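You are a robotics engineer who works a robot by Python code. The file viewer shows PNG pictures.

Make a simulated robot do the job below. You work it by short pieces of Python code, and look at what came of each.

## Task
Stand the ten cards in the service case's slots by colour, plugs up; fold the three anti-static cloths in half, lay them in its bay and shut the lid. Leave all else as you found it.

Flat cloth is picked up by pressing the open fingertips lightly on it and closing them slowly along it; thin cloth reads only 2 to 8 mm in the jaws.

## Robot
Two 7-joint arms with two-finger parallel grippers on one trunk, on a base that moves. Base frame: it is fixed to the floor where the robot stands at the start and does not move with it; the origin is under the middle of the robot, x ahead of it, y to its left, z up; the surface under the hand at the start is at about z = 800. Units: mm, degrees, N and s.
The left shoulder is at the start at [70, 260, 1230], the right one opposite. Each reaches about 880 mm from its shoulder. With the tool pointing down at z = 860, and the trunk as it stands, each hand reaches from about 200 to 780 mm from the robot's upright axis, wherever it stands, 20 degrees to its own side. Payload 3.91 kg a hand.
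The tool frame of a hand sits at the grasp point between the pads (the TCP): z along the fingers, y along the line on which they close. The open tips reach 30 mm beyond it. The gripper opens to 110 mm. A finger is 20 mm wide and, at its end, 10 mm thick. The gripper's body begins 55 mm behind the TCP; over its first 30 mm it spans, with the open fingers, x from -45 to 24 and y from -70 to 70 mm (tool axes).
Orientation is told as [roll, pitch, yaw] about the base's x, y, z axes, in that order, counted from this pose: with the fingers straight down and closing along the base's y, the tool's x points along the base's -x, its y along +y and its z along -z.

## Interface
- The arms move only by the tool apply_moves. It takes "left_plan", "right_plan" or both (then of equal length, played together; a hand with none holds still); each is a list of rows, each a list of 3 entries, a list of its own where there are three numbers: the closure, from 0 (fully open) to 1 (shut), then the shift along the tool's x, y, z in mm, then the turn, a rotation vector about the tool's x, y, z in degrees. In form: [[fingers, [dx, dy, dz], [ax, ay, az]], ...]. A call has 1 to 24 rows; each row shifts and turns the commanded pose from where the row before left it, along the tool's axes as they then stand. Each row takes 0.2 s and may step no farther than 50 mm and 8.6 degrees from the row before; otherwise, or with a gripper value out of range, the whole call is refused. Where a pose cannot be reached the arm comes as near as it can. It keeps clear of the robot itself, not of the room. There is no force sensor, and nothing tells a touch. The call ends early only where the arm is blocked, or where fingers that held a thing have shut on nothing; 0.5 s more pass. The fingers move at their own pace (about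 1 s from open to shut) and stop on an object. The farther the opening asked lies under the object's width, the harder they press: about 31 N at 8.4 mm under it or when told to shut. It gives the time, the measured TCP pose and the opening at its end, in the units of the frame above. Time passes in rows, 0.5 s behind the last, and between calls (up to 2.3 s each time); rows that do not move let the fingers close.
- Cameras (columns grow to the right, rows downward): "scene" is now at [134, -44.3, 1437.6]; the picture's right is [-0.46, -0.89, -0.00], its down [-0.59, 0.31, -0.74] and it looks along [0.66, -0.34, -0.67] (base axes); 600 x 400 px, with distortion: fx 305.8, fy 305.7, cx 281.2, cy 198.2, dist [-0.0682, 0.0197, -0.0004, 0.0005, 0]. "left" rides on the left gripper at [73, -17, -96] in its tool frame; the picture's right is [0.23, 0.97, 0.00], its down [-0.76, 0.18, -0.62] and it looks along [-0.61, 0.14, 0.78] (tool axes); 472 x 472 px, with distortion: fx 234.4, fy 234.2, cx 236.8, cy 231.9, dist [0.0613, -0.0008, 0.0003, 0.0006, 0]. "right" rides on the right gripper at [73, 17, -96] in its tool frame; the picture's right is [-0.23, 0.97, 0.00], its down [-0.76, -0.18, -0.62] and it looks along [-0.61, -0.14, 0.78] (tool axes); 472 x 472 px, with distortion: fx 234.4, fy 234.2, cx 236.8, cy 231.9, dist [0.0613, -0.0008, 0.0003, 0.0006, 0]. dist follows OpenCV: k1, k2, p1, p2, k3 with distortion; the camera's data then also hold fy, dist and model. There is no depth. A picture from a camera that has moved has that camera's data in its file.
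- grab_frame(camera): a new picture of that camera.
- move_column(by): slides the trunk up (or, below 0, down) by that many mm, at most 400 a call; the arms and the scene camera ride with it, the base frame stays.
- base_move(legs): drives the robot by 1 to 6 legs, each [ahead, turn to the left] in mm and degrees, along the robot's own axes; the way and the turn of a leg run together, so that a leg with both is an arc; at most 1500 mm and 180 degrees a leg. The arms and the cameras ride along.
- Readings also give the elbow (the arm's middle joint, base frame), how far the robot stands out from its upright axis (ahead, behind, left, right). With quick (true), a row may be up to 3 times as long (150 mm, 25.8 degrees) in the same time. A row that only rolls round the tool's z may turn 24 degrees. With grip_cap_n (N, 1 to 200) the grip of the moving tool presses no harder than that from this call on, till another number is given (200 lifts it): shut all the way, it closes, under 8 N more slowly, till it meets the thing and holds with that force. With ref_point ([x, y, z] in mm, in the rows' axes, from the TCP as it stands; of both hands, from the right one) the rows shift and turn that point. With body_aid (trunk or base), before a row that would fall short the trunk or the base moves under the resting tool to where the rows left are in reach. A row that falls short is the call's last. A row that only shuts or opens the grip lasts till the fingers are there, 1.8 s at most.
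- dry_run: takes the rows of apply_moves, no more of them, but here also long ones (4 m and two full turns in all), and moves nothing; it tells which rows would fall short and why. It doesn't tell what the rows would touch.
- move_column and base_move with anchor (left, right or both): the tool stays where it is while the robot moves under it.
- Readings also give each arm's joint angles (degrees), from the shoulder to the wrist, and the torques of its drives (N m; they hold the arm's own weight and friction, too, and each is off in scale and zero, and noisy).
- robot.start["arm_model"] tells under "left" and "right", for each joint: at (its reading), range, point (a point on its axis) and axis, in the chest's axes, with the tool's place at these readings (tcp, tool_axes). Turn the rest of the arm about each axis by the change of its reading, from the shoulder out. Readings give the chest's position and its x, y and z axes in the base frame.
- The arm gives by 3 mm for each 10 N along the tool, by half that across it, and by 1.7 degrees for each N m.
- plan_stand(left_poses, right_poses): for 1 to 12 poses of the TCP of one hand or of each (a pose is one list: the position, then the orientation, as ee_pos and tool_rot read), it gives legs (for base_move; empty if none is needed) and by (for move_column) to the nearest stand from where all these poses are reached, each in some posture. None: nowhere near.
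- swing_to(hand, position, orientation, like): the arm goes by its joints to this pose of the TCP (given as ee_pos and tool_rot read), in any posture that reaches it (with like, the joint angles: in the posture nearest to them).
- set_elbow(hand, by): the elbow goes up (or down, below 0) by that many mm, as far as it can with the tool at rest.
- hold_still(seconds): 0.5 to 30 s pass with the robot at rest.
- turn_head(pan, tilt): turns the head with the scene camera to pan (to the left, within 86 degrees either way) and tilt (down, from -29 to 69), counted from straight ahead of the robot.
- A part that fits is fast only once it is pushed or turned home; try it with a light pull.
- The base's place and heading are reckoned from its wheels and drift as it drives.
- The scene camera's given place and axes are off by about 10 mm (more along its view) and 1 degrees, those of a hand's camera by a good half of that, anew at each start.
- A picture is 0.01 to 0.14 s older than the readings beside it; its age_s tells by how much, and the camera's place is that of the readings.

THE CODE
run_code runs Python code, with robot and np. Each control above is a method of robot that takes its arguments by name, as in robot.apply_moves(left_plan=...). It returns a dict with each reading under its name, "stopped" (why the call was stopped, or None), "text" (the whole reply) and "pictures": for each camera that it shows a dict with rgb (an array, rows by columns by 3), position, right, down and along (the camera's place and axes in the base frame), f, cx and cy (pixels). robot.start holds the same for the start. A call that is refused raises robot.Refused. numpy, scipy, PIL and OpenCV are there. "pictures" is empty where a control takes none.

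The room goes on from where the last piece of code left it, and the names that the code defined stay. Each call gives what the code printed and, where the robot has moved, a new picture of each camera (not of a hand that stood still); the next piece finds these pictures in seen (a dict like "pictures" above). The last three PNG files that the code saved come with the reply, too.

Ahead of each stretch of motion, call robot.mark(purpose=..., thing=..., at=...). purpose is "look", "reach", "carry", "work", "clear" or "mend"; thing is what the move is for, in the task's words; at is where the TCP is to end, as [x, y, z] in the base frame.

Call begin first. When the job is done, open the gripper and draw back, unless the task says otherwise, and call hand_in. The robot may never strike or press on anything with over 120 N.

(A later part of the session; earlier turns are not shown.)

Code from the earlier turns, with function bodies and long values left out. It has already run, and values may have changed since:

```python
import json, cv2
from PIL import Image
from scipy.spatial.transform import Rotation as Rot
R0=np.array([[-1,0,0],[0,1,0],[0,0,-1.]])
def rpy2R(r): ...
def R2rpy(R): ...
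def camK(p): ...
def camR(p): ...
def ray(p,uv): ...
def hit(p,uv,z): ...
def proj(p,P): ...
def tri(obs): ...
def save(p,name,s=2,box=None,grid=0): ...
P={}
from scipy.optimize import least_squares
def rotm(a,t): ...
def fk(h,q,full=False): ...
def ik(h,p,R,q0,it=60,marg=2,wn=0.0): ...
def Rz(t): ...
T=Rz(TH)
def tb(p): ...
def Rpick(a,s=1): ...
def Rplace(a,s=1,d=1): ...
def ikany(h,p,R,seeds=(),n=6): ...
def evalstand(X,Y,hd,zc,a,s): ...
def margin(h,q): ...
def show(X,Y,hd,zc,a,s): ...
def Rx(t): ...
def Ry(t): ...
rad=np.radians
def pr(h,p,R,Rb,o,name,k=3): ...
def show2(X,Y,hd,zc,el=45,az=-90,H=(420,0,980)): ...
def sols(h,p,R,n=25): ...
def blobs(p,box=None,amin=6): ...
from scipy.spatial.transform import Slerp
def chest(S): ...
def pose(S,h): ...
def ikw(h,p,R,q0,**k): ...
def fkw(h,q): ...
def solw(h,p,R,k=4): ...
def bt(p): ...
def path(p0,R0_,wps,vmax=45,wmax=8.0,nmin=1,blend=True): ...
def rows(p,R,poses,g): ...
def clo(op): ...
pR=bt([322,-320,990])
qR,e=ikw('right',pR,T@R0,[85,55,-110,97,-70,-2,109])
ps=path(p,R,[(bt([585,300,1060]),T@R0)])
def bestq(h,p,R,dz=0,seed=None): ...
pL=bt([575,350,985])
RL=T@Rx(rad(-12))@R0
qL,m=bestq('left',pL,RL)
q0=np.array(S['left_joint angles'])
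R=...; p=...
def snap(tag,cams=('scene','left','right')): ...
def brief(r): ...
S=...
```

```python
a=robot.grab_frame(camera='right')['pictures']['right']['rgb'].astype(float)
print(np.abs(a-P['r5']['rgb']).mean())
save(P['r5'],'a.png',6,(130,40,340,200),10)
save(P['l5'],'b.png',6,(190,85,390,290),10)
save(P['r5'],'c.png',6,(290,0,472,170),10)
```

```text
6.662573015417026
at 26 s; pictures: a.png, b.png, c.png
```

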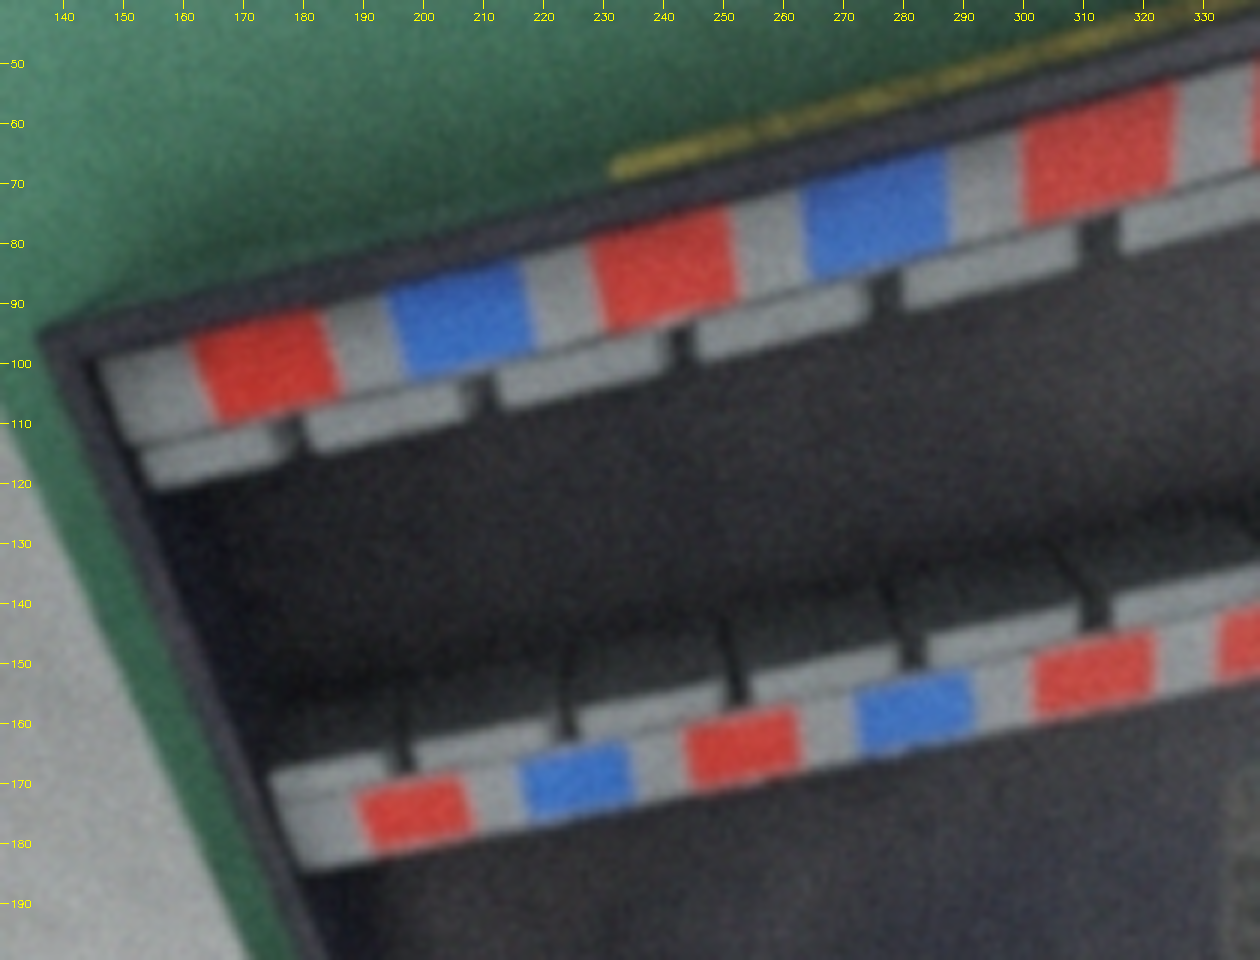

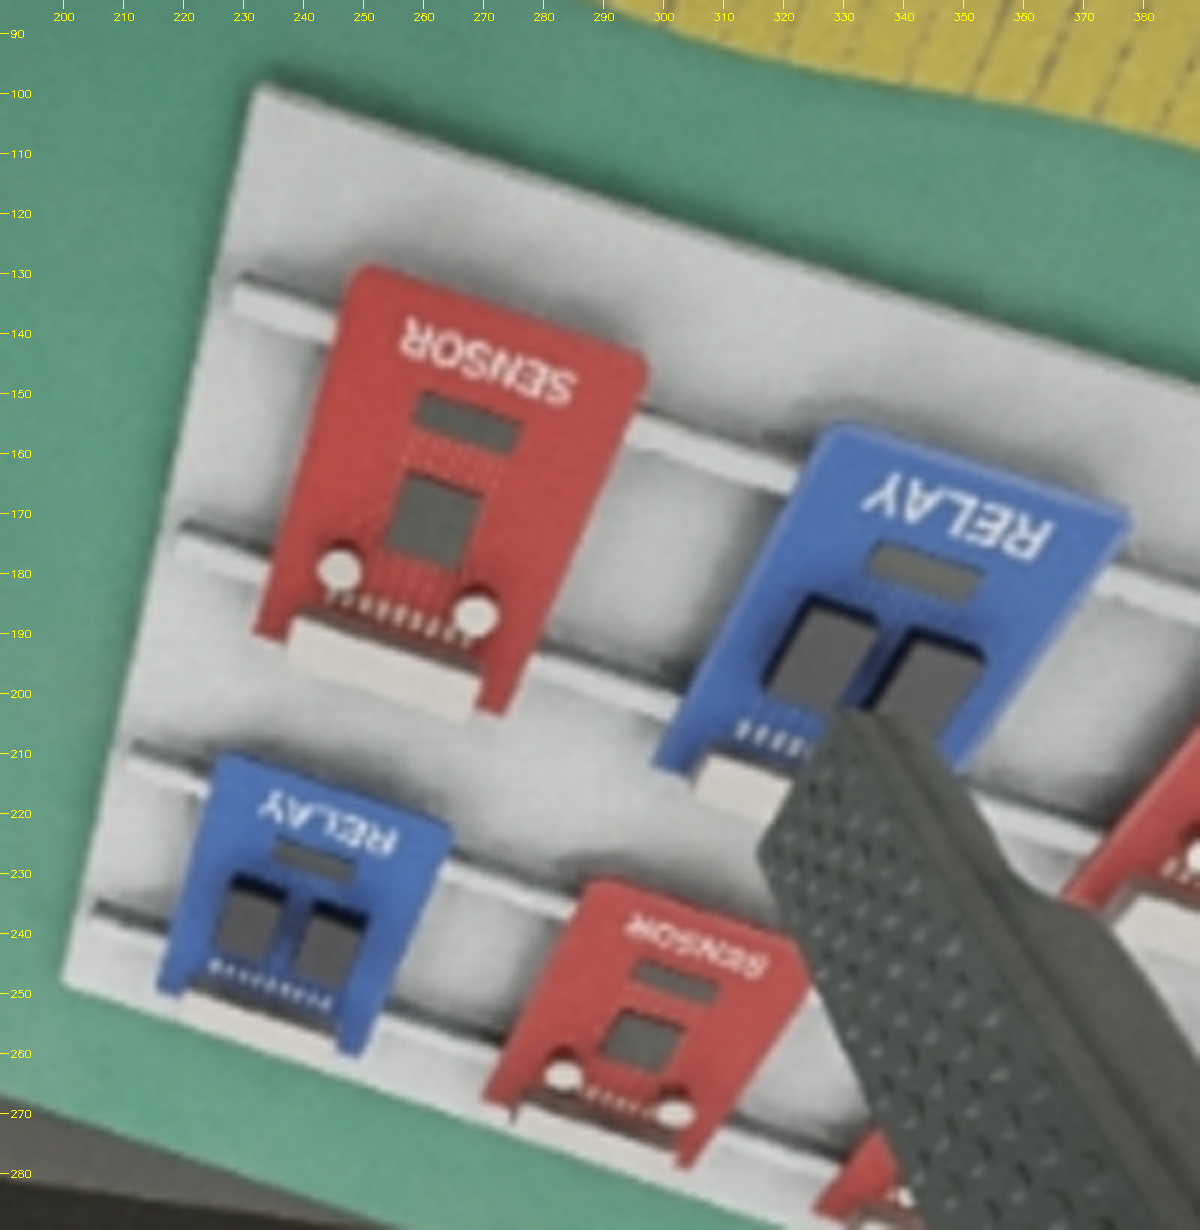

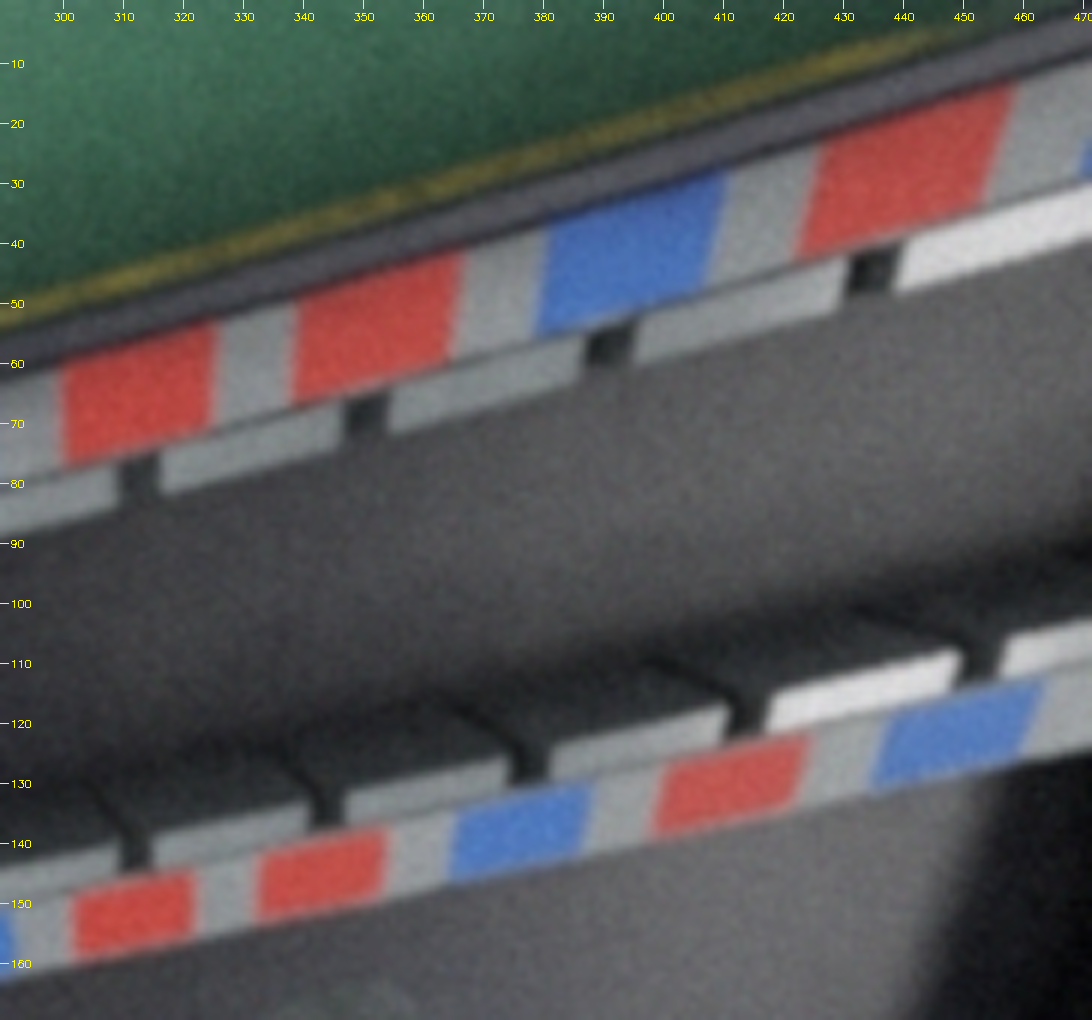

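```python
def snap(tag,cams=('scene','left','right'),n=4):
    for c in cams:
        ims=[robot.grab_frame(camera=c)['pictures'][c] for _ in range(n if c=='right' else 1)]
        d=dict(ims[-1]);d['rgb']=np.mean([i['rgb'] for i in ims],0).round().astype(np.uint8)
        if c!='scene': d['tool']=pose(S,c);d['open']=S[c+'_opening']
        P[c[0]+tag]=d
snap('5',('right',),6)
def tile(items,name,s=10,w=60,h=60,cols=2,gain=1.0,grid=10):
    ims=[]
    for p,(x,y) in items:
        x0=int(np.clip(x-w//2,0,p['rgb'].shape[1]-w));y0=int(np.clip(y-h//2,0,p['rgb'].shape[0]-h))
        im=(255*(p['rgb']/255.)**(1/gain)).astype(np.uint8)
        save(im,'/tmp/t.png',s,(x0,y0,x0+w,y0+h),grid);ims.append(np.array(Image.open('/tmp/t.png')))
    while len(ims)%cols: ims.append(ims[0]*0)
    Image.fromarray(np.vstack([np.hstack(ims[i:i+cols]) for i in range(0,len(ims),cols)])).save(name)
tile([(P['l5'],(125,180)),(P['l0'],(340,225)),(P['r5'],(130,230)),(P['r4'],(355,185))],'a.png',gain=1.5)
tile([(P['l5'],c) for c in[(46,297),(154,307),(363,334),(440,345)]]+[(P['r5'],c) for c in[(20,372),(104,358),(331,331),(450,321)]],'b.png',s=9,w=36,h=36,cols=4,gain=1.5)
for c in('l5','r5'):
    p=P[c];t,R=p['tool']
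    print(c,R.T@(p['position']-t),(camR(p)@R).round(3).tolist())
    print(proj(p,[t+R@np.array(v) for v in[(10,55,30),(-10,55,30),(10,-55,30),(-10,-55,30)]]))
```

```text
l5 [ 72.6 -16.9 -95.4] [[0.225, 0.974, 0.001], [-0.762, 0.176, -0.623], [-0.608, 0.14, 0.782]]
[[327.7 203.1]
 [313.7 228. ]
 [144.  164.3]
 [144.8 195.5]]
r5 [ 72.6  17.  -95.3] [[-0.229, 0.974, 0.0], [-0.76, -0.179, -0.624], [-0.608, -0.143, 0.781]]
[[330.3 163.7]
 [329.7 195. ]
 [146.5 203.1]
 [160.5 228.1]]
at 26 s; pictures: a.png, t.png, b.png
```

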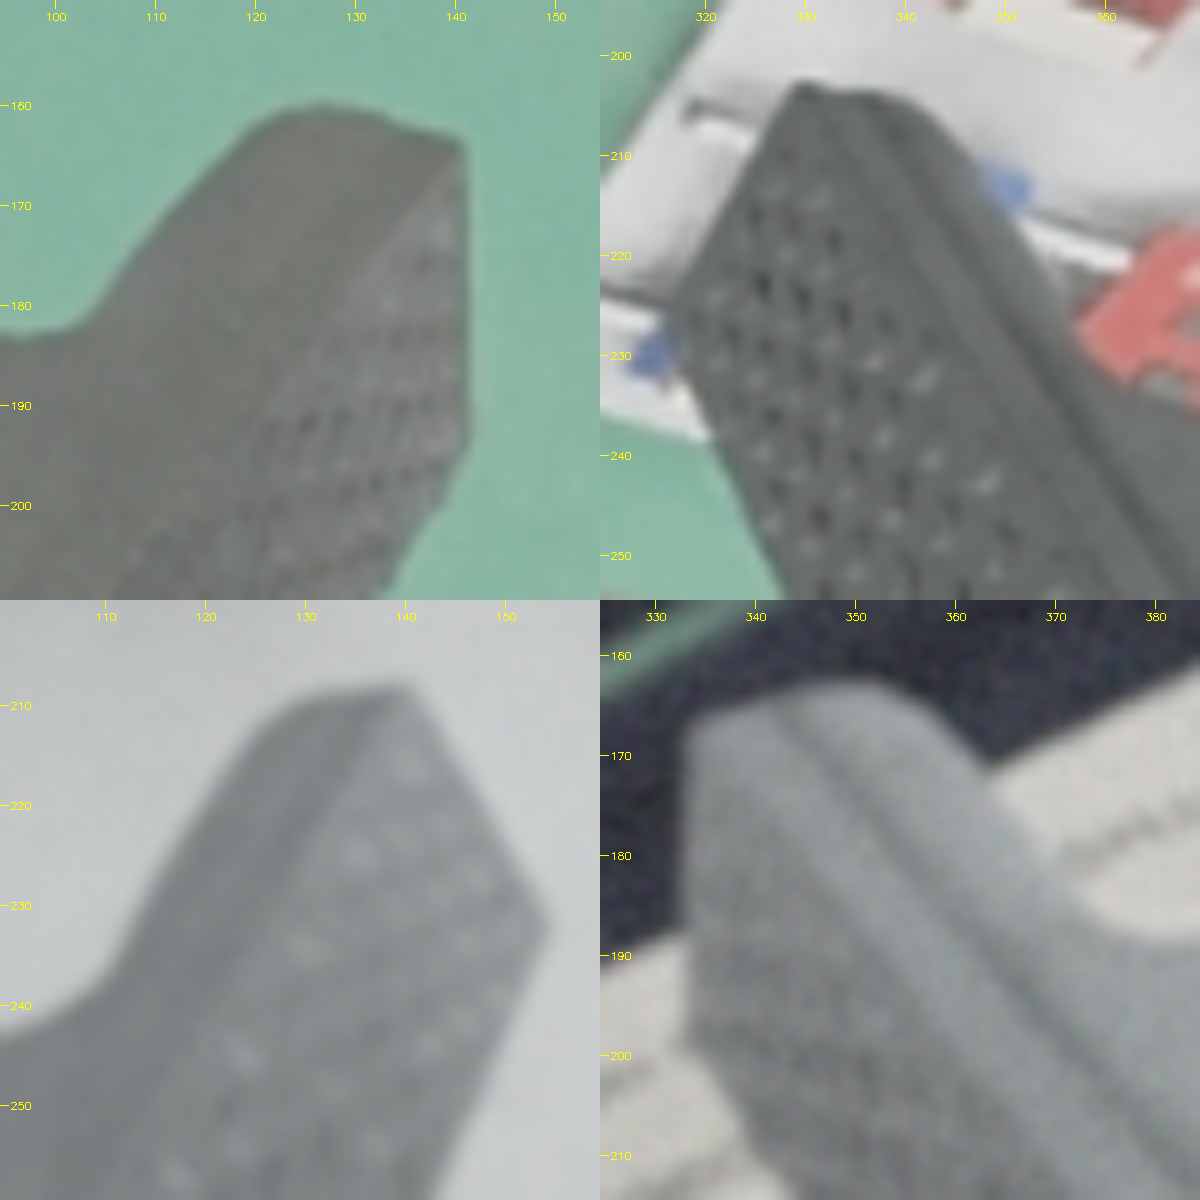

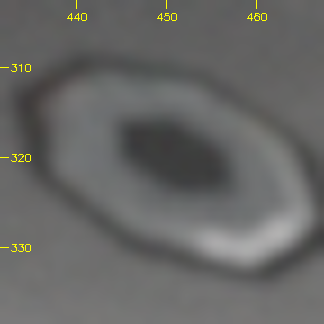

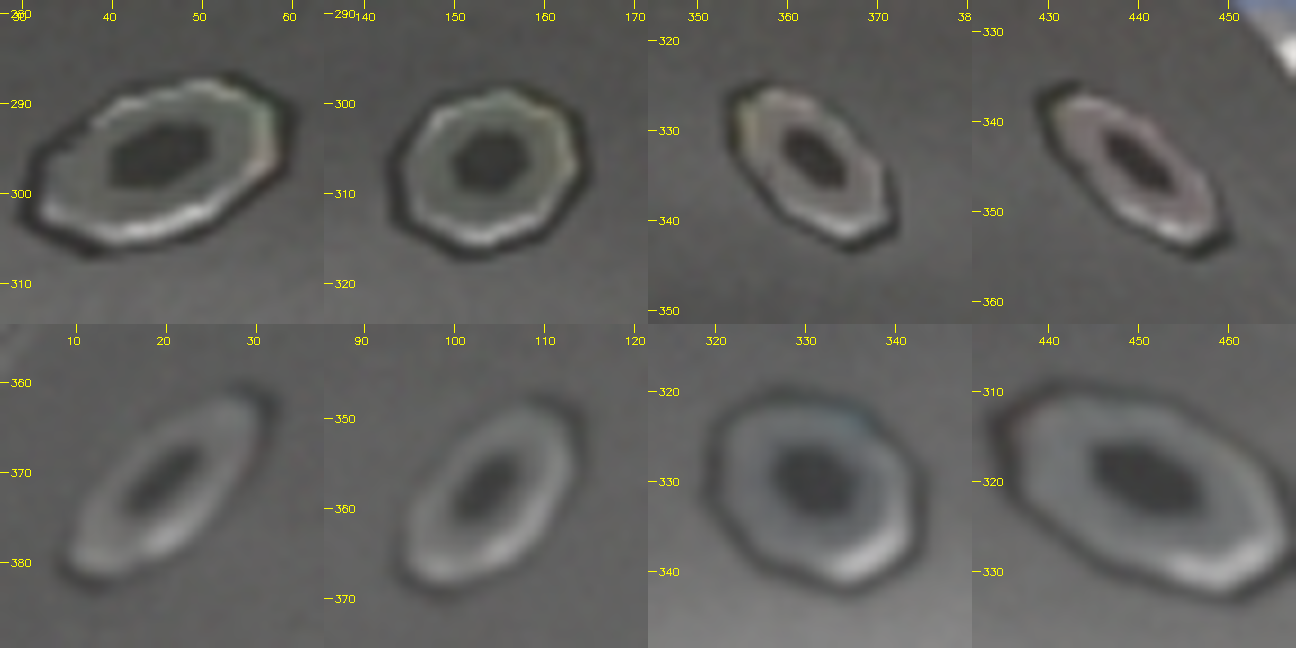

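```python
OBS=[] # (pic,name,(u,v),sigma)
def add(pic,sig=0.4,**k):
    for n,uv in k.items():OBS.append((pic,n,np.array(uv,float),sig))
add('l4',N1s=(412.0,74.25),N1b=(408.25,87.0),N1cm=(399.25,97.0),N1cp=(415.6,94.0),N1tm=(386,110.75),F1s=(393.25,135.25),F2s=(439.4,127.9),F2b=(435.5,137.75),F2cm=(427.25,145.9),F2cp=(442.1,143.75),trn=(383.9,52.4),trf=(356.6,169.25))
add('l5',N1s=(267.3,155.0),N1b=(262.0,171.3),N1cm=(246.2,179.7),N1cp=(268.7,187.2),N1tm=(231.5,190),F1s=(241.8,227.8),F2s=(302,248),F2b=(296.7,257.8),F2cm=(283.3,263.8),F2cp=(302,269.8),N2s=(343.5,179.7),trn=(232.2,99.2),trf=(199.8,247.8))
add('l0',N1s=(371.3,173.3),N1b=(364.2,182),N1cm=(354.8,187.3),N1cp=(366.8,191.3),N2s=(409.2,187),F2s=(370.5,227.3),trn=(359.5,142),trf=(297.2,231.5))
add('s4',N1s=(235.8,245.9),N1b=(236.9,239.5),N1cm=(242.4,234.8),N1cp=(232.6,234.2),N2s=(204.8,243.5),F1s=(241.8,214.9),F2s=(213.2,213.6),F2b=(214.4,208.1),F2cm=(219.6,203.9),F2cp=(210.6,203.5),trn=(253.6,261.9),trf=(262.6,199.6))
add('s1',0.5,N1s=(269.5,173.5),N1b=(273.6,168.8),N1cm=(280.3,166.6),N1cp=(271.8,162.8),N2s=(243.8,161.3),F2b=(268,136.3),F2cm=(274,134.4),F2cp=(266.6,131.2),trn=(278.8,194),trf=(317,146.4))
GR={'l':dict(tpm=(141.3,163.6),tmm=(141.5,194.2),tpp=(328.8,202.2),tmp=(315.3,226.0),b2m=(45.3,295.8),b1m=(154,306.3),b1p=(363,333),b2p=(440,344.3)),
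    'r':dict(tpm=(140.3,207.6),tmm=(154.6,232.3),tpp=(333,166.5),tmp=(333,198.5),b2m=(20,371),b1m=(103.8,357.5),b1p=(331,330),b2p=(451,319.8))}
COL='BBRBRRBRBR'
def softblobs(p,box=None,amin=15):
    im=p['rgb'].astype(float);out=[]
    for name,ce,ar in blobs(p,box,amin):
        c=(im[...,0]-im[...,1]) if name=='R' else (im[...,2]-im[...,0])
        x,y=int(round(ce[0])),int(round(ce[1]));top=np.median(c[max(0,y-1):y+2,max(0,x-1):x+2])
        m=(c>0.5*top+3).astype(np.uint8);n,lab=cv2.connectedComponents(m);
        if lab[y,x]==0:continue
        mm=cv2.dilate((lab==lab[y,x]).astype(np.uint8),np.ones((3,3)))
        w=np.clip((c-0.2*top)/(0.6*top),0,1)*mm
        ys,xs=np.nonzero(w)
        if xs.min()<=0 or ys.min()<=0 or xs.max()>=im.shape[1]-1 or ys.max()>=im.shape[0]-1:continue
        out.append((name,np.array([(xs*w[ys,xs]).sum(),(ys*w[ys,xs]).sum()])/w.sum(),w.sum()))
    return out
def addmarks(pic,box=None,skip=(),z=835):
    p=P[pic];got=[]
    for name,ce,ar in softblobs(p,box):
        X=tb(hit(p,[ce],z))[0]
        k=int(round((-92-X[1])/30));row='b' if X[0]>320 else 'f'
        if 0<=k<10 and COL[k]==name and abs(X[0]-(354 if row=='b' else 282))<18 and f'{row}{k}' not in skip:
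            OBS.append((pic,f'M{row}{k}',ce,0.3 if row=='b' else 0.8));got.append(f'{row}{k}')
    print(pic,got)
for c in('s4','s0','r4','r5'):addmarks(c)
addmarks('s2',skip=('f6','f7'))
OLD={'s0','s1','s2','s3','l0','r0'}
def cal(p,c6,drift=None):
    q=dict(p);Rc=camR(p);Rn=Rot.from_rotvec(c6[3:],degrees=True).as_matrix()@Rc
    o=np.array(p['position'],float)+Rc.T@c6[:3]
    if drift is not None:
        D=Rz(rad(drift[2]));o=D@o+[drift[0],drift[1],0];Rn=Rn@D.T
    q['position']=o;q['right'],q['down'],q['along']=Rn;return q
def markpos(m,row,k,dx=0,dy=0,dz=0):
    # m: X,Y (base, centre of slot 1), z, yaw, pitch, half row distance
    return np.array([m[0],m[1],m[2]+dz])+Rz(rad(m[3]))@np.array([(m[5] if row=='b' else -m[5] if row=='f' else 0)+dx,-k*m[4]+dy,0])
def BA(verbose=True):
    global C,MK,PT,GG,DR,PE
    names=sorted({o[1] for o in OBS if o[1][0]!='M'});pics=sorted({o[0] for o in OBS})
    p0=[]
    for n in names:
        ob=[(P[o[0]],o[2]) for o in OBS if o[1]==n];p0.append(tri(ob)[0] if len(ob)>1 else hit(ob[0][0],[ob[0][1]],815)[0])
    x0=np.r_[np.zeros(18),np.zeros(3),[*bt((320,-92,835)),-7.5,30,36],[10,30,24,-60,28,55],np.zeros(6*len(pics)),np.ravel(p0)]
    def unpack(x):
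        return dict(l=x[:6],r=x[6:12],s=x[12:18]),x[18:21],x[21:27],x[27:33],dict(zip(pics,x[33:33+6*len(pics)].reshape(-1,6))),dict(zip(names,x[33+6*len(pics):].reshape(-1,3)))
    by={c:[o for o in OBS if o[0]==c] for c in pics}
    def f(x,det=False):
        C,dr,m,g,pe,pt=unpack(x);res=[];D={}
        for c in pics:
            q=cal(P[c],C[c[0]]+pe[c],dr if c in OLD else None)
            X=[markpos(m,o[1][1],int(o[1][2:])) if o[1][0]=='M' else pt[o[1]] for o in by[c]]
            e=proj(q,X)-np.array([o[2] for o in by[c]]);D[c]=e
            res.append((e/np.array([o[3] for o in by[c]])[:,None]).ravel())
            res.append(pe[c]/([.5,.5,.5,.08,.08,.08]))
        G=dict(tpm=(g[0],-55,g[1]),tmm=(-g[0],-55,g[1]),tpp=(g[0],55,g[1]),tmp=(-g[0],55,g[1]),b2m=(g[2],-g[5],g[3]),b1m=(g[2],-g[4],g[3]),b1p=(g[2],g[4],g[3]),b2p=(g[2],g[5],g[3]))
        for c in'lr':
            p=P[c+'5'];t,R=p['tool'];e=proj(cal(p,C[c]),[t+R@np.array(G[k]) for k in G])-np.array([GR[c][k] for k in G]);D['g'+c]=e
            res.append((e/np.array([.5]*4+[.3]*4)[:,None]).ravel())
            res.append(C[c]/[3,3,4,.5,.5,.5])
        res.append(C['s']/[7,7,12,.8,.8,.8]);res.append(dr/[10,10,1.5]);res.append([(g[0]-10)/.5,(g[1]-30)/.4])
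        return D if det else np.concatenate(res)
    s=least_squares(f,x0,loss='soft_l1',x_scale='jac')
    C,DR,MK,GG,PE,PT=unpack(s.x);sd=np.sqrt(np.diag(np.linalg.pinv(s.jac.T@s.jac)))
    if verbose:
        with np.printoptions(precision=2):
            for i,c in enumerate('lrs'):print(c,C[c],'+-',sd[6*i:6*i+6])
            print('drift',DR,'grip',GG);print('marks T',tb(MK[:3]),MK[3:],'+-',sd[21:27])
            print({c:round(float(np.sqrt((e**2).mean())),2) for c,e in f(s.x,True).items()})
            for i,n in enumerate(names):print(n,tb(PT[n]),sd[33+6*len(pics)+3*i:][:3])
def Q(c): return cal(P[c],C[c[0]],DR if c in OLD else None)
BA()
```

```text
s4 ['b2', 'b4', 'b5', 'b7', 'b9', 'f2', 'f4', 'f5', 'f7', 'f9', 'b0', 'b1', 'b3', 'b6', 'b8', 'f0', 'f1', 'f3', 'f6', 'f8']
s0 ['b9', 'b7', 'b5', 'b4', 'f9', 'b2', 'f7', 'f5', 'f4', 'f2', 'b8', 'b6', 'b3', 'f8', 'b1', 'b0', 'f6', 'f3', 'f1', 'f0']
r4 ['f2', 'f4', 'f5', 'b2', 'f7', 'b4', 'b5', 'f9', 'b7', 'b9', 'f1', 'f3', 'b0', 'b1', 'f6', 'b3', 'f8', 'b6', 'b8']
r5 ['f2', 'f4', 'f5', 'f7', 'f9', 'b2', 'b4', 'b5', 'b7', 'b9', 'f3', 'f6', 'f8', 'b1', 'b3', 'b6', 'b8']
s2 ['b9', 'b7', 'b5', 'b4', 'b2', 'f5', 'f4', 'f2', 'b8', 'b6', 'b3', 'b1', 'b0', 'f3', 'f1', 'f0']
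l [-1.65 -0.02  3.06  0.12 -0.62 -0.33] +- [0.28 0.42 0.47 0.14 0.1  0.07]
r [ 0.11 -3.57  6.89  0.17 -0.3   0.08] +- [0.24 0.41 0.47 0.13 0.09 0.06]
s [  2.15  -2.39 -10.28  -0.24  -0.3   -0.09] +- [2.41 2.73 1.33 0.2  0.17 0.11]
drift [-5.04 -1.1  -1.13] grip [  9.6   29.89  22.75 -62.79  25.07  45.69]
marks T [321.25 -98.38 839.39] [-8.03 29.95 35.67] +- [0.78 0.66 1.08 0.1  0.07 0.12]
{'l0': 0.18, 'l4': 0.13, 'l5': 0.11, 'r4': 0.13, 'r5': 0.09, 's0': 0.07, 's1': 0.2, 's2': 0.06, 's4': 0.12, 'gl': 0.3, 'gr': 0.37}
F1s [697.05 352.34 815.66] [1.56 0.88 1.96]
F2b [719.12 440.36 815.18] [1.87 1.2  2.21]
F2cm [731.38 425.2  821.94] [1.86 1.13 2.1 ]
F2cp [732.   453.39 821.65] [1.97 1.26 2.2 ]
F2s [699.5  440.29 814.85] [1.66 1.18 2.08]
N1b [610.69 354.96 815.15] [1.11 0.79 1.77]
N1cm [623.41 340.24 821.53] [1.11 0.76 1.67]
N1cp [623.94 368.19 821.62] [1.18 0.82 1.78]
N1s [591.11 355.16 814.97] [1.04 0.77 1.74]
N1tm [645.45 325.57 815.15] [1.23 0.8  1.83]
N2s [593.25 443.31 815.14] [1.23 1.15 2.19]
trf [769.66 296.95 803.1 ] [1.79 0.93 1.96]
trn [550.84 302.71 803.88] [0.94 0.7  1.66]
at 26 s; pictures: none, as the robot has not moved
```

```python
TH=rad(MK[3]);T=Rz(TH)
print('slot1',tb(MK[:3]))
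def ortho(p,name,Xr,Yr,z,s=6,grid=10,gain=1.0,ret=False):
    # up = +X(table), left = +Y
    Xs=np.arange(Xr[1],Xr[0],-1/s);Ys=np.arange(Yr[1],Yr[0],-1/s);XX,YY=np.meshgrid(Xs,Ys,indexing='ij')
    W=np.c_[XX.ravel(),YY.ravel(),np.full(XX.size,z)]@T.T
    uv=fproj(p,W).reshape(*XX.shape,2).astype(np.float32)
    im=cv2.remap(p['rgb'],uv[...,0],uv[...,1],cv2.INTER_CUBIC)
    if ret:return im,Xs,Ys
    im=np.ascontiguousarray((255*(im/255.)**(1/gain)).astype(np.uint8))
    for x in range(int(np.ceil(Xr[0]/grid))*grid,int(Xr[1]),grid):
        y=int(round((Xr[1]-x)*s));cv2.line(im,(0,y),(8,y),(255,255,0),1);cv2.putText(im,str(x),(10,y+4),0,.35,(255,255,0),1)
    for y in range(int(np.ceil(Yr[0]/grid))*grid,int(Yr[1]),grid):
        x=int(round((Yr[1]-y)*s));cv2.line(im,(x,0),(x,8),(255,255,0),1);cv2.putText(im,str(y),(x-12,20),0,.35,(255,255,0),1)
    if name:Image.fromarray(im).save(name)
    return im
def fproj(p,W):
    q=(W-p['position'])@camR(p).T;zz=np.maximum(q[:,2],1e-3);x=np.clip(q[:,0]/zz,-2,2);y=np.clip(q[:,1]/zz,-2,2);k1,k2,p1,p2,k3=p['dist'];r2=x*x+y*y;f=1+k1*r2+k2*r2*r2
    return np.c_[p['f']*(x*f+2*p1*x*y+p2*(r2+2*x*x))+p['cx'],p['fy']*(y*f+p1*(r2+2*y*y)+2*p2*x*y)+p['cy']]
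ortho(Q('l5'),'a.png',(535,770),(305,600),814.5,4);ortho(Q('r5'),'b.png',(265,380),(-395,-235),839.2,8,gain=1.3);ortho(Q('s4'),'c.png',(530,780),(300,790),814.5,2.6,20);
```

```text
slot1 [323.3 -91.5 839.4]
at 26 s; pictures: a.png, b.png, c.png
```

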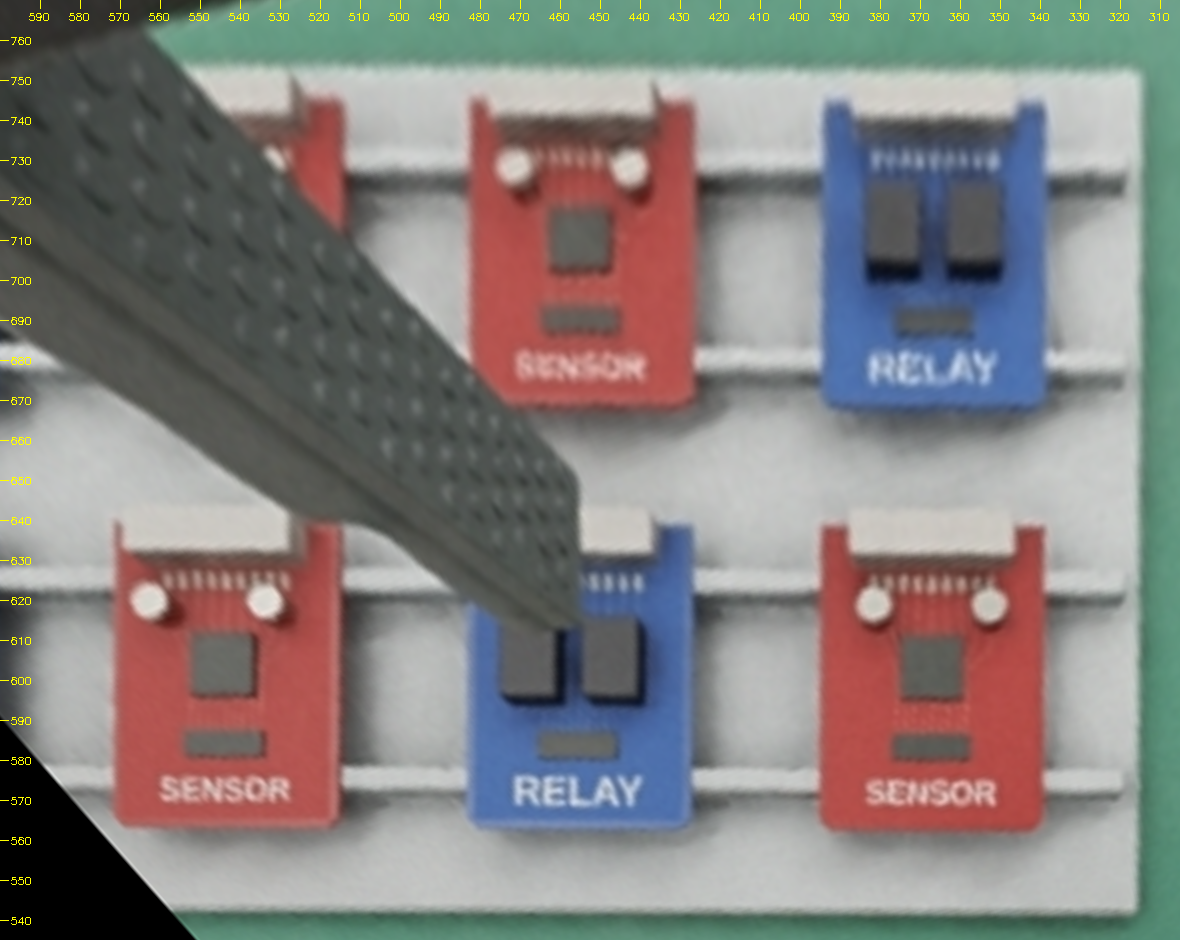

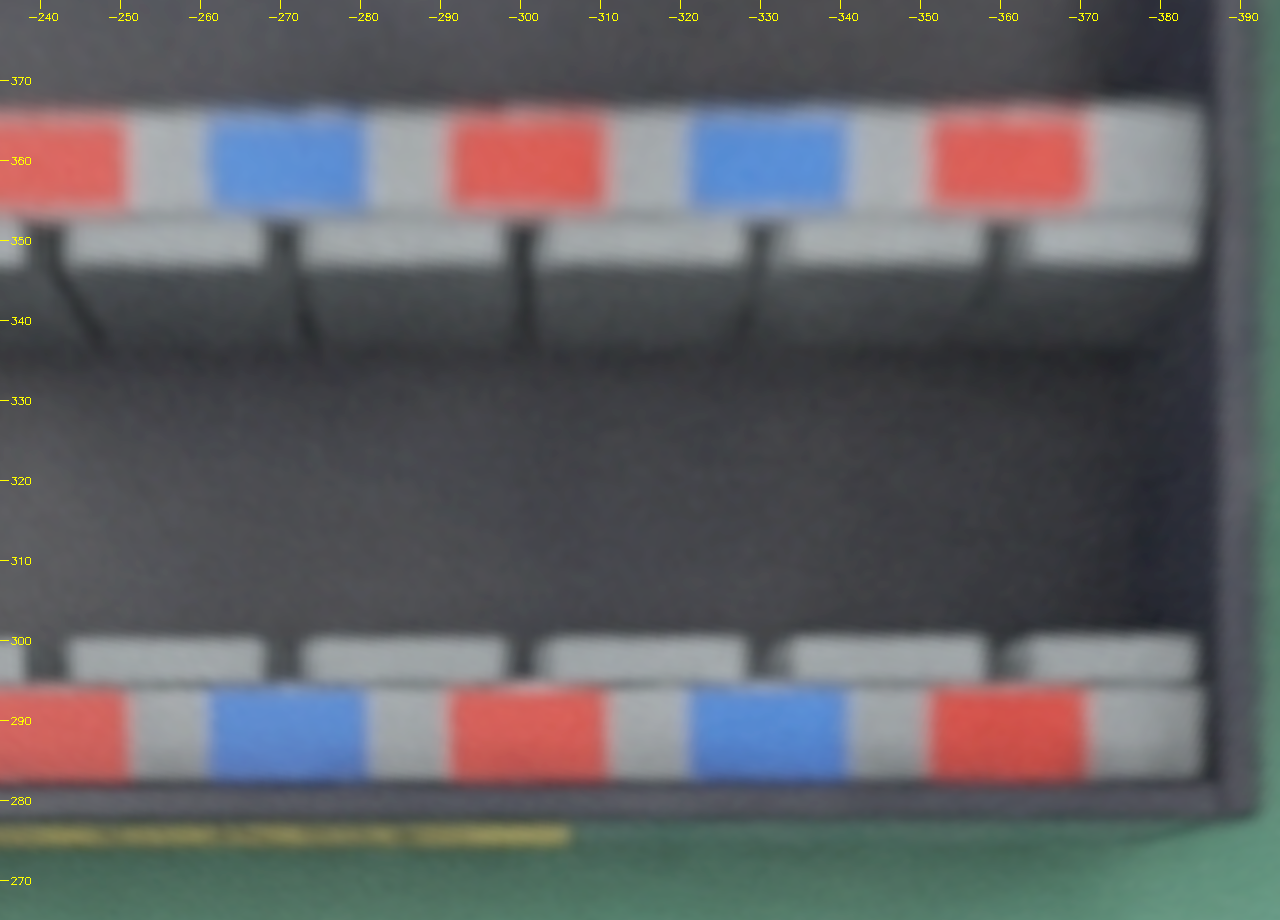

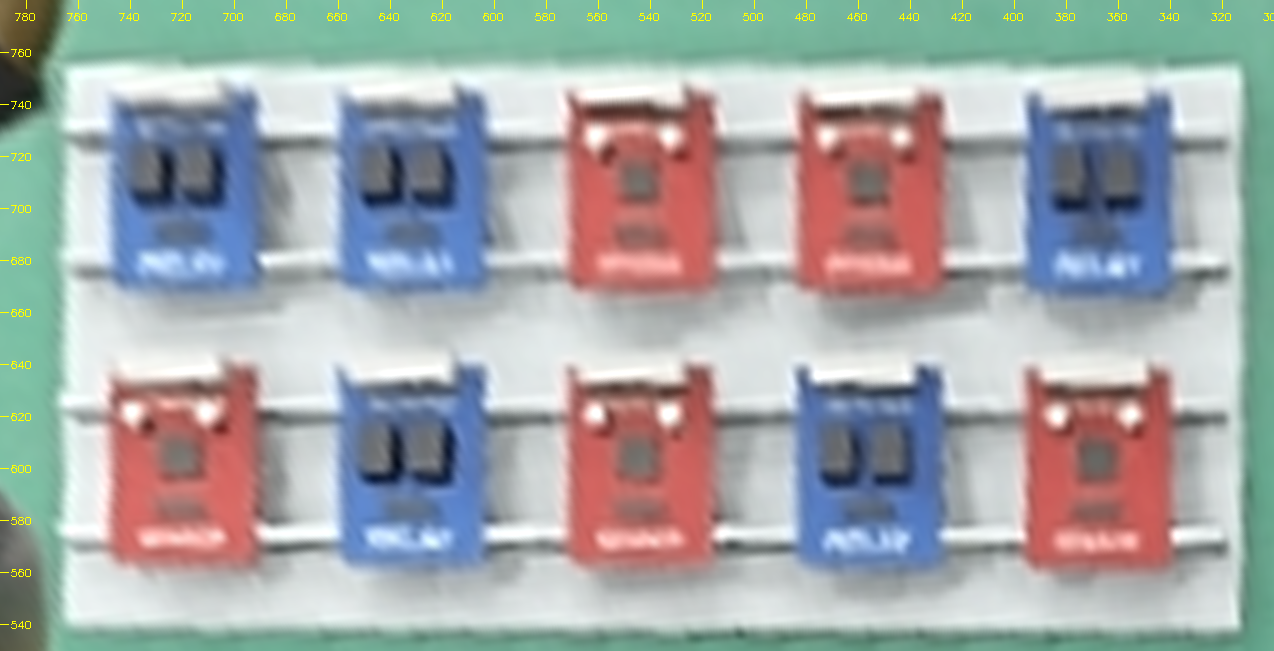

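```python
CMD={h:pose(S,h) for h in('left','right')};GRIP={'left':0.0,'right':0.0}
def plan(h,wps,n=1,**k):
    return path(*CMD[h],wps,nmin=n,**k) if wps else []
def run(L=None,R=None,gl=None,gr=None,dry=False,quiet=False,**kw):
    """L,R: lists of poses per row. gl,gr: opening (mm) or list per row."""
    global S
    n=max(len(L or []),len(R or []),*[len(g) for g in(gl,gr) if hasattr(g,'__len__')],1);args={};new={}
    for h,ps,g in(('left',L,gl),('right',R,gr)):
        if not ps and g is None: continue
        ps=list(ps or [CMD[h]]);ps+=[ps[-1]]*(n-len(ps))
        if g is None:gg=[GRIP[h]]*n
        elif hasattr(g,'__len__'):gg=[clo(x) for x in g];gg+=[gg[-1]]*(n-len(gg))
        else:gg=[clo(g)]*n
        args[h+'_plan']=rows(*CMD[h],ps,gg);new[h]=(ps[-1],gg[-1])
    if dry:
        t=robot.dry_run(**args)['text'];print('dry',n,t);return t
    S=robot.apply_moves(**args,**kw)
    for h in new:
        CMD[h],GRIP[h]=new[h]
    if not quiet or S['stopped']:
        print('t',S['time_s'],'rows',n,'stopped',S['stopped'],'chest z',S['chest position'][2])
        for h in new:
            p,R_=pose(S,h);print(' ',h,'T',tb(p),'err',tb(p-CMD[h][0]),'rerr',Rot.from_matrix(T.T@R_@CMD[h][1].T@T).as_rotvec(degrees=True),'open',S[h+'_opening'],'q',np.round(S[h+'_joint angles']))
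    if S['stopped']:
        for h in new:CMD[h]=pose(S,h)
        raise RuntimeError(S['text'])
    return S
def both(Lw,Rw,**k):
    n=max(len(plan('left',Lw,**k)),len(plan('right',Rw,**k)))
    return plan('left',Lw,n,**k),plan('right',Rw,n,**k)
RD=T@R0
L,R=both([(bt([597,367,880]),RD)],[(bt([335,-170,945]),T@Rx(rad(20))@R0)])
t=run(L,R,76,40,dry=True)
if 'short' not in t:
    robot.mark(purpose='reach',thing='first card (red)',at=list(L[-1][0]))
    run(L,R,76,40);snap('6')
```

```text
dry 5 every row is in reach
t 27.2 rows 5 stopped None chest z 1340.6
  left T [596.6 366.8 880.3] err [-0.4 -0.2  0.3] rerr [ 0.  -0.1  0. ] open 75.8 q [ 67.  44. -92.  90. -71. -17. 155.]
  right T [ 335.2 -169.1  944.5] err [ 0.2  0.9 -0.5] rerr [-0.1  0.3  0.1] open 40.0 q [  79.   48. -105.  108.  -58.    2.  126.]
at 27 s; pictures: scene, right, left
```

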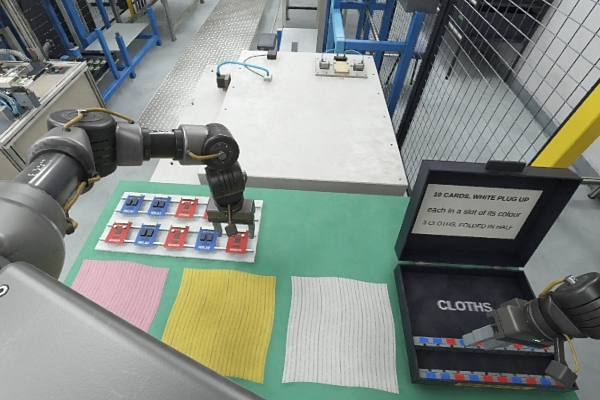

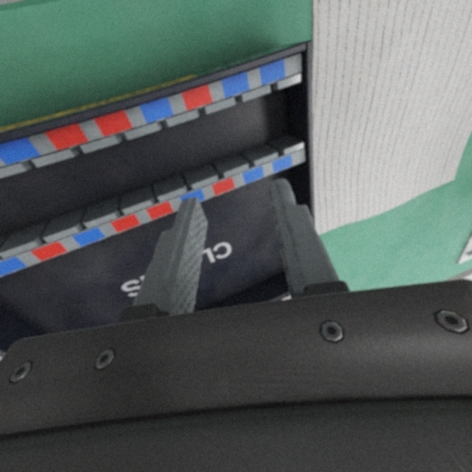

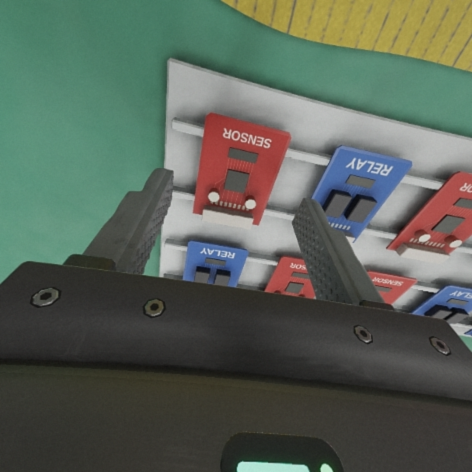

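```python
def refine(pic,name,kind,r=8):
    """centroid of a chip (dark/grey on colour) or a cap (white) near its predicted place"""
    p=P[pic];uv=proj(Q(pic),PT[name])[0];im=p['rgb'].astype(float)
    sat=(im.max(2)-im.min(2))/(im.max(2)+1);x,y=int(round(uv[0])),int(round(uv[1]))
    c=np.clip((0.45-sat)/0.3,0,1)
    if kind=='cap':c=np.clip((im[...,1]-110)/70,0,1)
    n,lab=cv2.connectedComponents((c>0.5).astype(np.uint8))
    if lab[y,x]==0:return None
    m=cv2.dilate((lab==lab[y,x]).astype(np.uint8),np.ones((3,3)));w=c*m;ys,xs=np.nonzero(w)
    ce=np.array([(xs*w[ys,xs]).sum(),(ys*w[ys,xs]).sum()])/w.sum();print(pic,name,uv,ce,int(w.sum()));return ce
for n,k in(('N1s','c'),('N1b','c'),('N1cm','cap'),('N1cp','cap'),('N2s','c'),('F1s','c'),('F2s','c')):
    ce=refine('l6',n,k)
    if ce is not None and np.linalg.norm(ce-proj(Q('l6'),PT[n])[0])<4: add('l6',**{n:ce})
addmarks('r6',skip=('b3','f6'),z=839)
save(P['l6'],'a.png',7,(150,50,320,270),10)
BA()
```

```text
l6 N1s [242.6 155. ] [242.4 155. ] 240
l6 N1b [236.4 180.9] [235.9 181. ] 393
l6 N1cm [213.5 196.6] [213.4 196.6] 82
l6 N1cp [250.  203.8] [250.  203.9] 77
l6 N2s [359.8 181. ] [360.  181.4] 233
l6 F1s [215.2 261.3] [214.9 261.6] 88
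l6 F2s [300.7 274.5] [246.5 312.2] 127250
r6 ['f2', 'f4', 'f5', 'b2', 'b4', 'b5', 'b7', 'f0', 'f1', 'f3', 'b0', 'b1', 'b6']
l [-1.66  0.02  2.92  0.13 -0.63 -0.32] +- [0.26 0.4  0.49 0.12 0.1  0.06]
r [ 0.11 -3.56  6.76  0.2  -0.3   0.06] +- [0.23 0.39 0.49 0.11 0.08 0.06]
s [ 1.47 -2.25 -9.83 -0.26 -0.33 -0.06] +- [2.33 2.63 1.23 0.19 0.16 0.1 ]
drift [-5.02 -0.71 -1.14] grip [  9.6   29.8   22.8  -62.92  25.08  45.7 ]
marks T [323.65 -91.05 839.49] [-8.02 29.96 35.68] +- [0.57 0.53 0.89 0.09 0.06 0.1 ]
{'l0': 0.19, 'l4': 0.14, 'l5': 0.12, 'l6': 0.05, 'r4': 0.14, 'r5': 0.08, 'r6': 0.09, 's0': 0.07, 's1': 0.19, 's2': 0.07, 's4': 0.12, 'gl': 0.3, 'gr': 0.37}
F1s [689.02 367.07 816.41] [1.29 0.6  1.43]
F2b [709.19 455.51 815.9 ] [1.63 1.01 2.  ]
F2cm [721.77 440.64 822.62] [1.63 0.95 1.9 ]
F2cp [721.76 468.79 822.37] [1.74 1.07 1.99]
F2s [689.59 455.01 815.57] [1.4  0.99 1.84]
N1b [602.72 367.76 816.01] [0.84 0.53 1.45]
N1cm [615.8  353.55 822.03] [0.84 0.5  1.31]
N1cp [615.76 381.53 822.16] [0.94 0.56 1.45]
N1s [583.2  367.67 815.65] [0.76 0.51 1.47]
N1tm [638.15 339.33 815.73] [1.03 0.64 1.67]
N2s [583.43 455.69 816.15] [0.9  0.95 1.67]
trf [762.83 313.43 803.72] [1.6  0.78 1.79]
trn [544.17 314.49 804.48] [0.73 0.56 1.49]
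at 27 s; pictures: a.png
```

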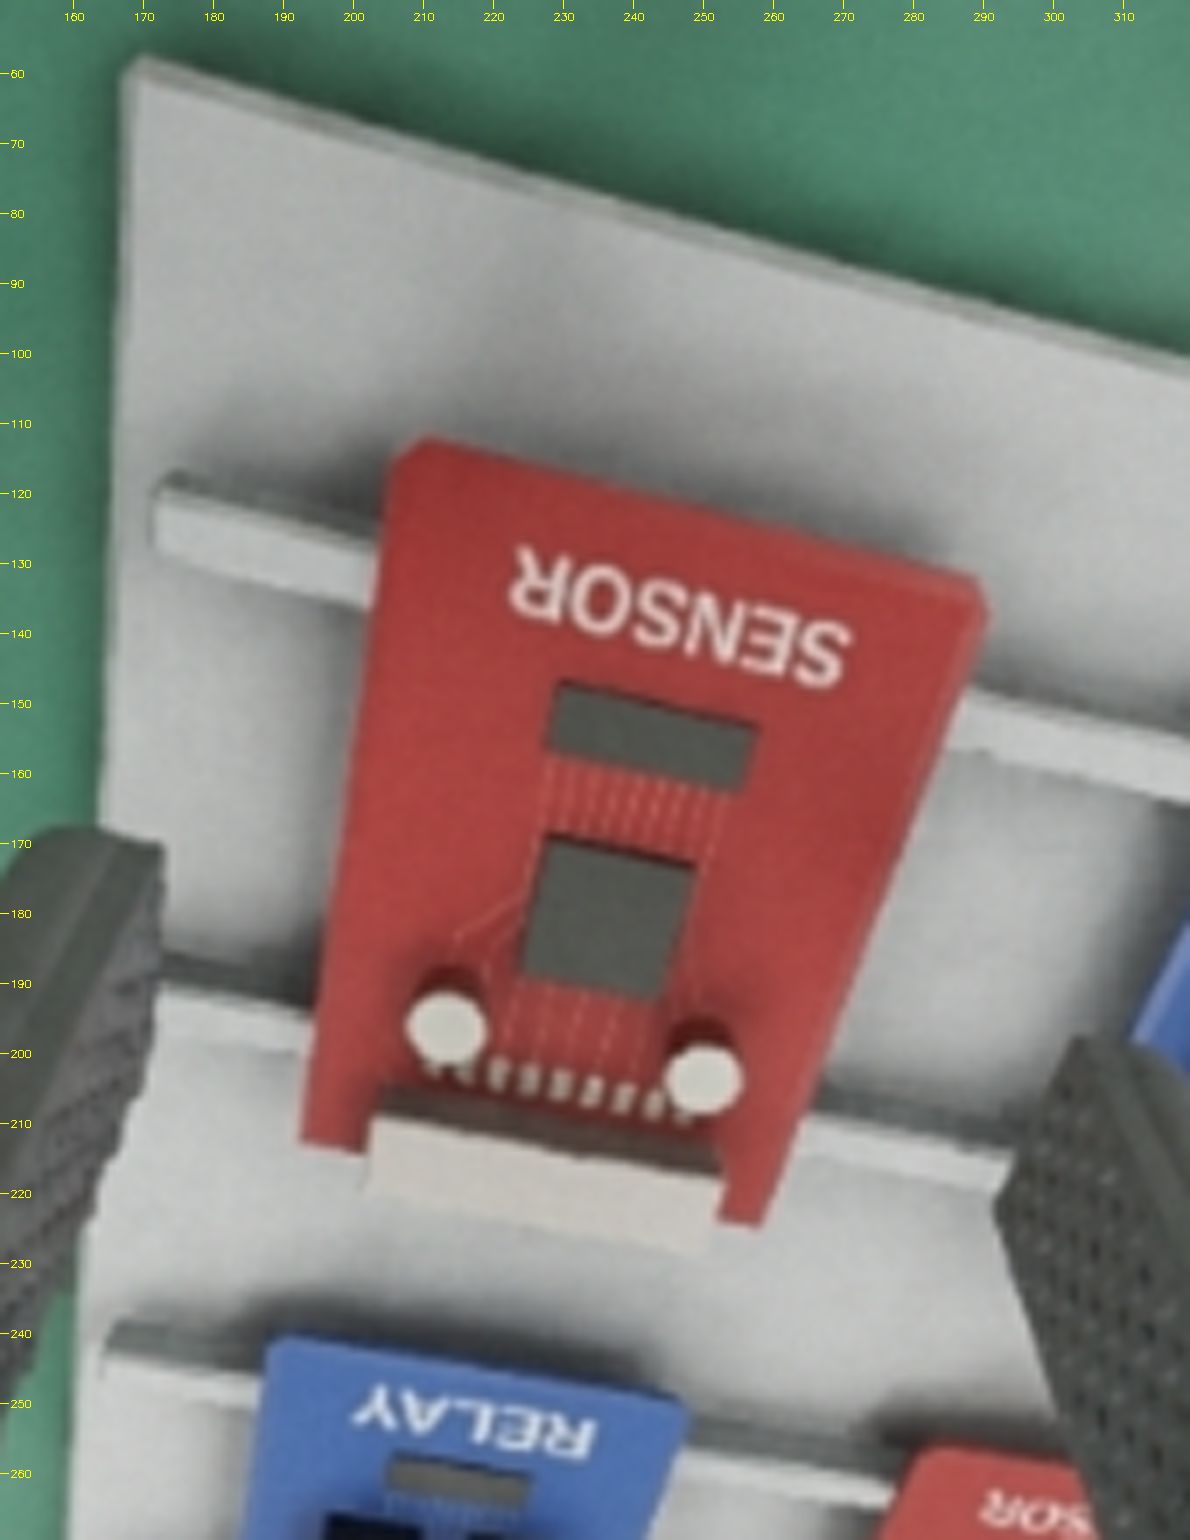

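```python
RC=T@Rz(rad(-90))@Ry(rad(-40));U,W_,N=RC.T;HC=bt((460,110,950))
HL=(HC-3*U+23*N,RC@R0);HR=(HC+54*U+2.5*N,T@Rx(rad(50))@R0)
def cardxy(name):
    k=int(name[1])-1;return np.array([597.5+(106 if name[0]=='F' else 0),367.6+88*k])
c=cardxy('N1')
L=plan('left',[(bt([*c,837.5]),RD)],3);R=plan('right',[HR])
n=max(len(L),len(R));gl=[76]*(n+1)+[46]*2
t=run(L,R,gl,40,dry=True)
if 'short' not in t:
    robot.mark(purpose='reach',thing='first card (red)',at=list(L[-1][0]))
    run(L,R,gl,40);snap('7',('left',))
    L=plan('left',[(bt([*c,880]),RD,25),(HL[0]-45*U,HL[1])])
    t=run(L,dry=True)
    if 'short' not in t and 50<S['left_opening']<58:
        robot.mark(purpose='carry',thing='first card (red), to the right hand',at=list(L[-1][0]))
        run(L);snap('8')
```

```text
dry 11 every row is in reach
t 30.2 rows 11 stopped None chest z 1340.7
  left T [598.1 367.8 837.6] err [0.6 0.2 0.1] rerr [ 0.  -0.1  0. ] open 54.8 q [ 63.  42. -93.  84. -66. -18. 150.]
  right T [460.5  70.5 986.2] err [ 0.5  0.3 -0.4] rerr [ 0.  -0.  -0.2] open 40.0 q [ 70.  23. -93.  90. -44.  18. 136.]
dry 15 every row is in reach
t 33.6 rows 15 stopped None chest z 1341.2
  left T [459.3 161.  936.5] err [-0.7 -0.5 -0.3] rerr [ 0.2 -0.3  0.2] open 54.8 q [ 60.  41. -93. 117. -33. -26.  71.]
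at 34 s; pictures: scene, right, left
```

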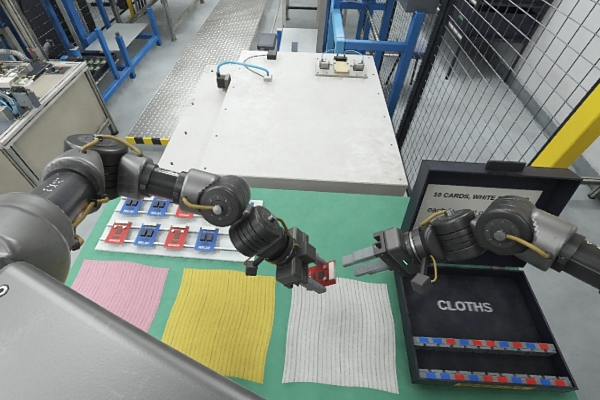

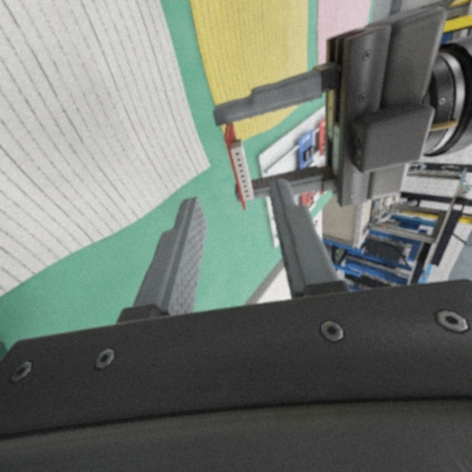

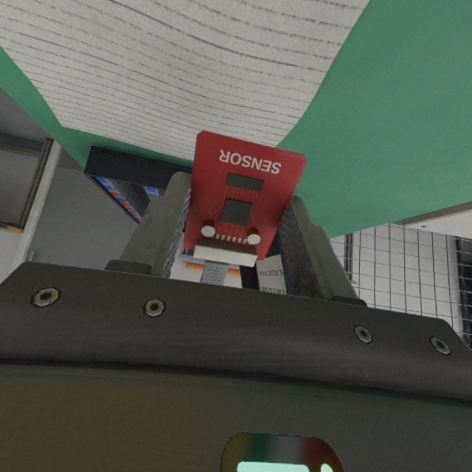

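```python
OUT=np.array([(38,-28),(38,28),(-35.5,28),(-38,25.5),(-38,-25.5),(-35.5,-28)],float)
def cardlines(c,Rc,th=2.0,ph=7.0):
    Ls=[]
    for n in(0,-th):
        V=[c+Rc@[u,w,n] for u,w in OUT];Ls+=[(V[i],V[(i+1)%6]) for i in range(6)]
    B=[(38,-20),(38,20),(28,20),(28,-20)]
    V=[c+Rc@[u,w,ph] for u,w in B];V0=[c+Rc@[u,w,0] for u,w in B]
    Ls+=[(V[i],V[(i+1)%4]) for i in range(4)]+list(zip(V,V0))
    return Ls
def overlay(p,Ls,box,s=7,name=None,gain=1.2,col=(0,255,0)):
    x0,y0,x1,y1=box;im=(255*(p['rgb'][y0:y1,x0:x1]/255.)**(1/gain)).astype(np.uint8)
    im=cv2.resize(im,None,fx=s,fy=s,interpolation=cv2.INTER_CUBIC)
    for a,b in Ls:
        pts=(proj(p,np.linspace(a,b,6))-[x0,y0]+.5)*s-.5
        cv2.polylines(im,[np.round(pts*16).astype(np.int32)],False,col,1,cv2.LINE_AA,4)
    if name:Image.fromarray(im).save(name)
    return im
def cardL(t,R): 
    Rc=R@R0.T;return t+3*Rc[:,0]-23*Rc[:,2],Rc
c,Rc=cardL(*P['l8']['tool'])
overlay(Q('l8'),cardlines(c,Rc),(160,115,330,290),6,'a.png');overlay(Q('r8'),cardlines(c,Rc),(195,90,295,225),9,'b.png');
overlay(Q('l7'),cardlines(*cardL(*P['l7']['tool'])),(160,115,330,290),6,'c.png');
```

```text
at 34 s; pictures: a.png, b.png, c.png
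```

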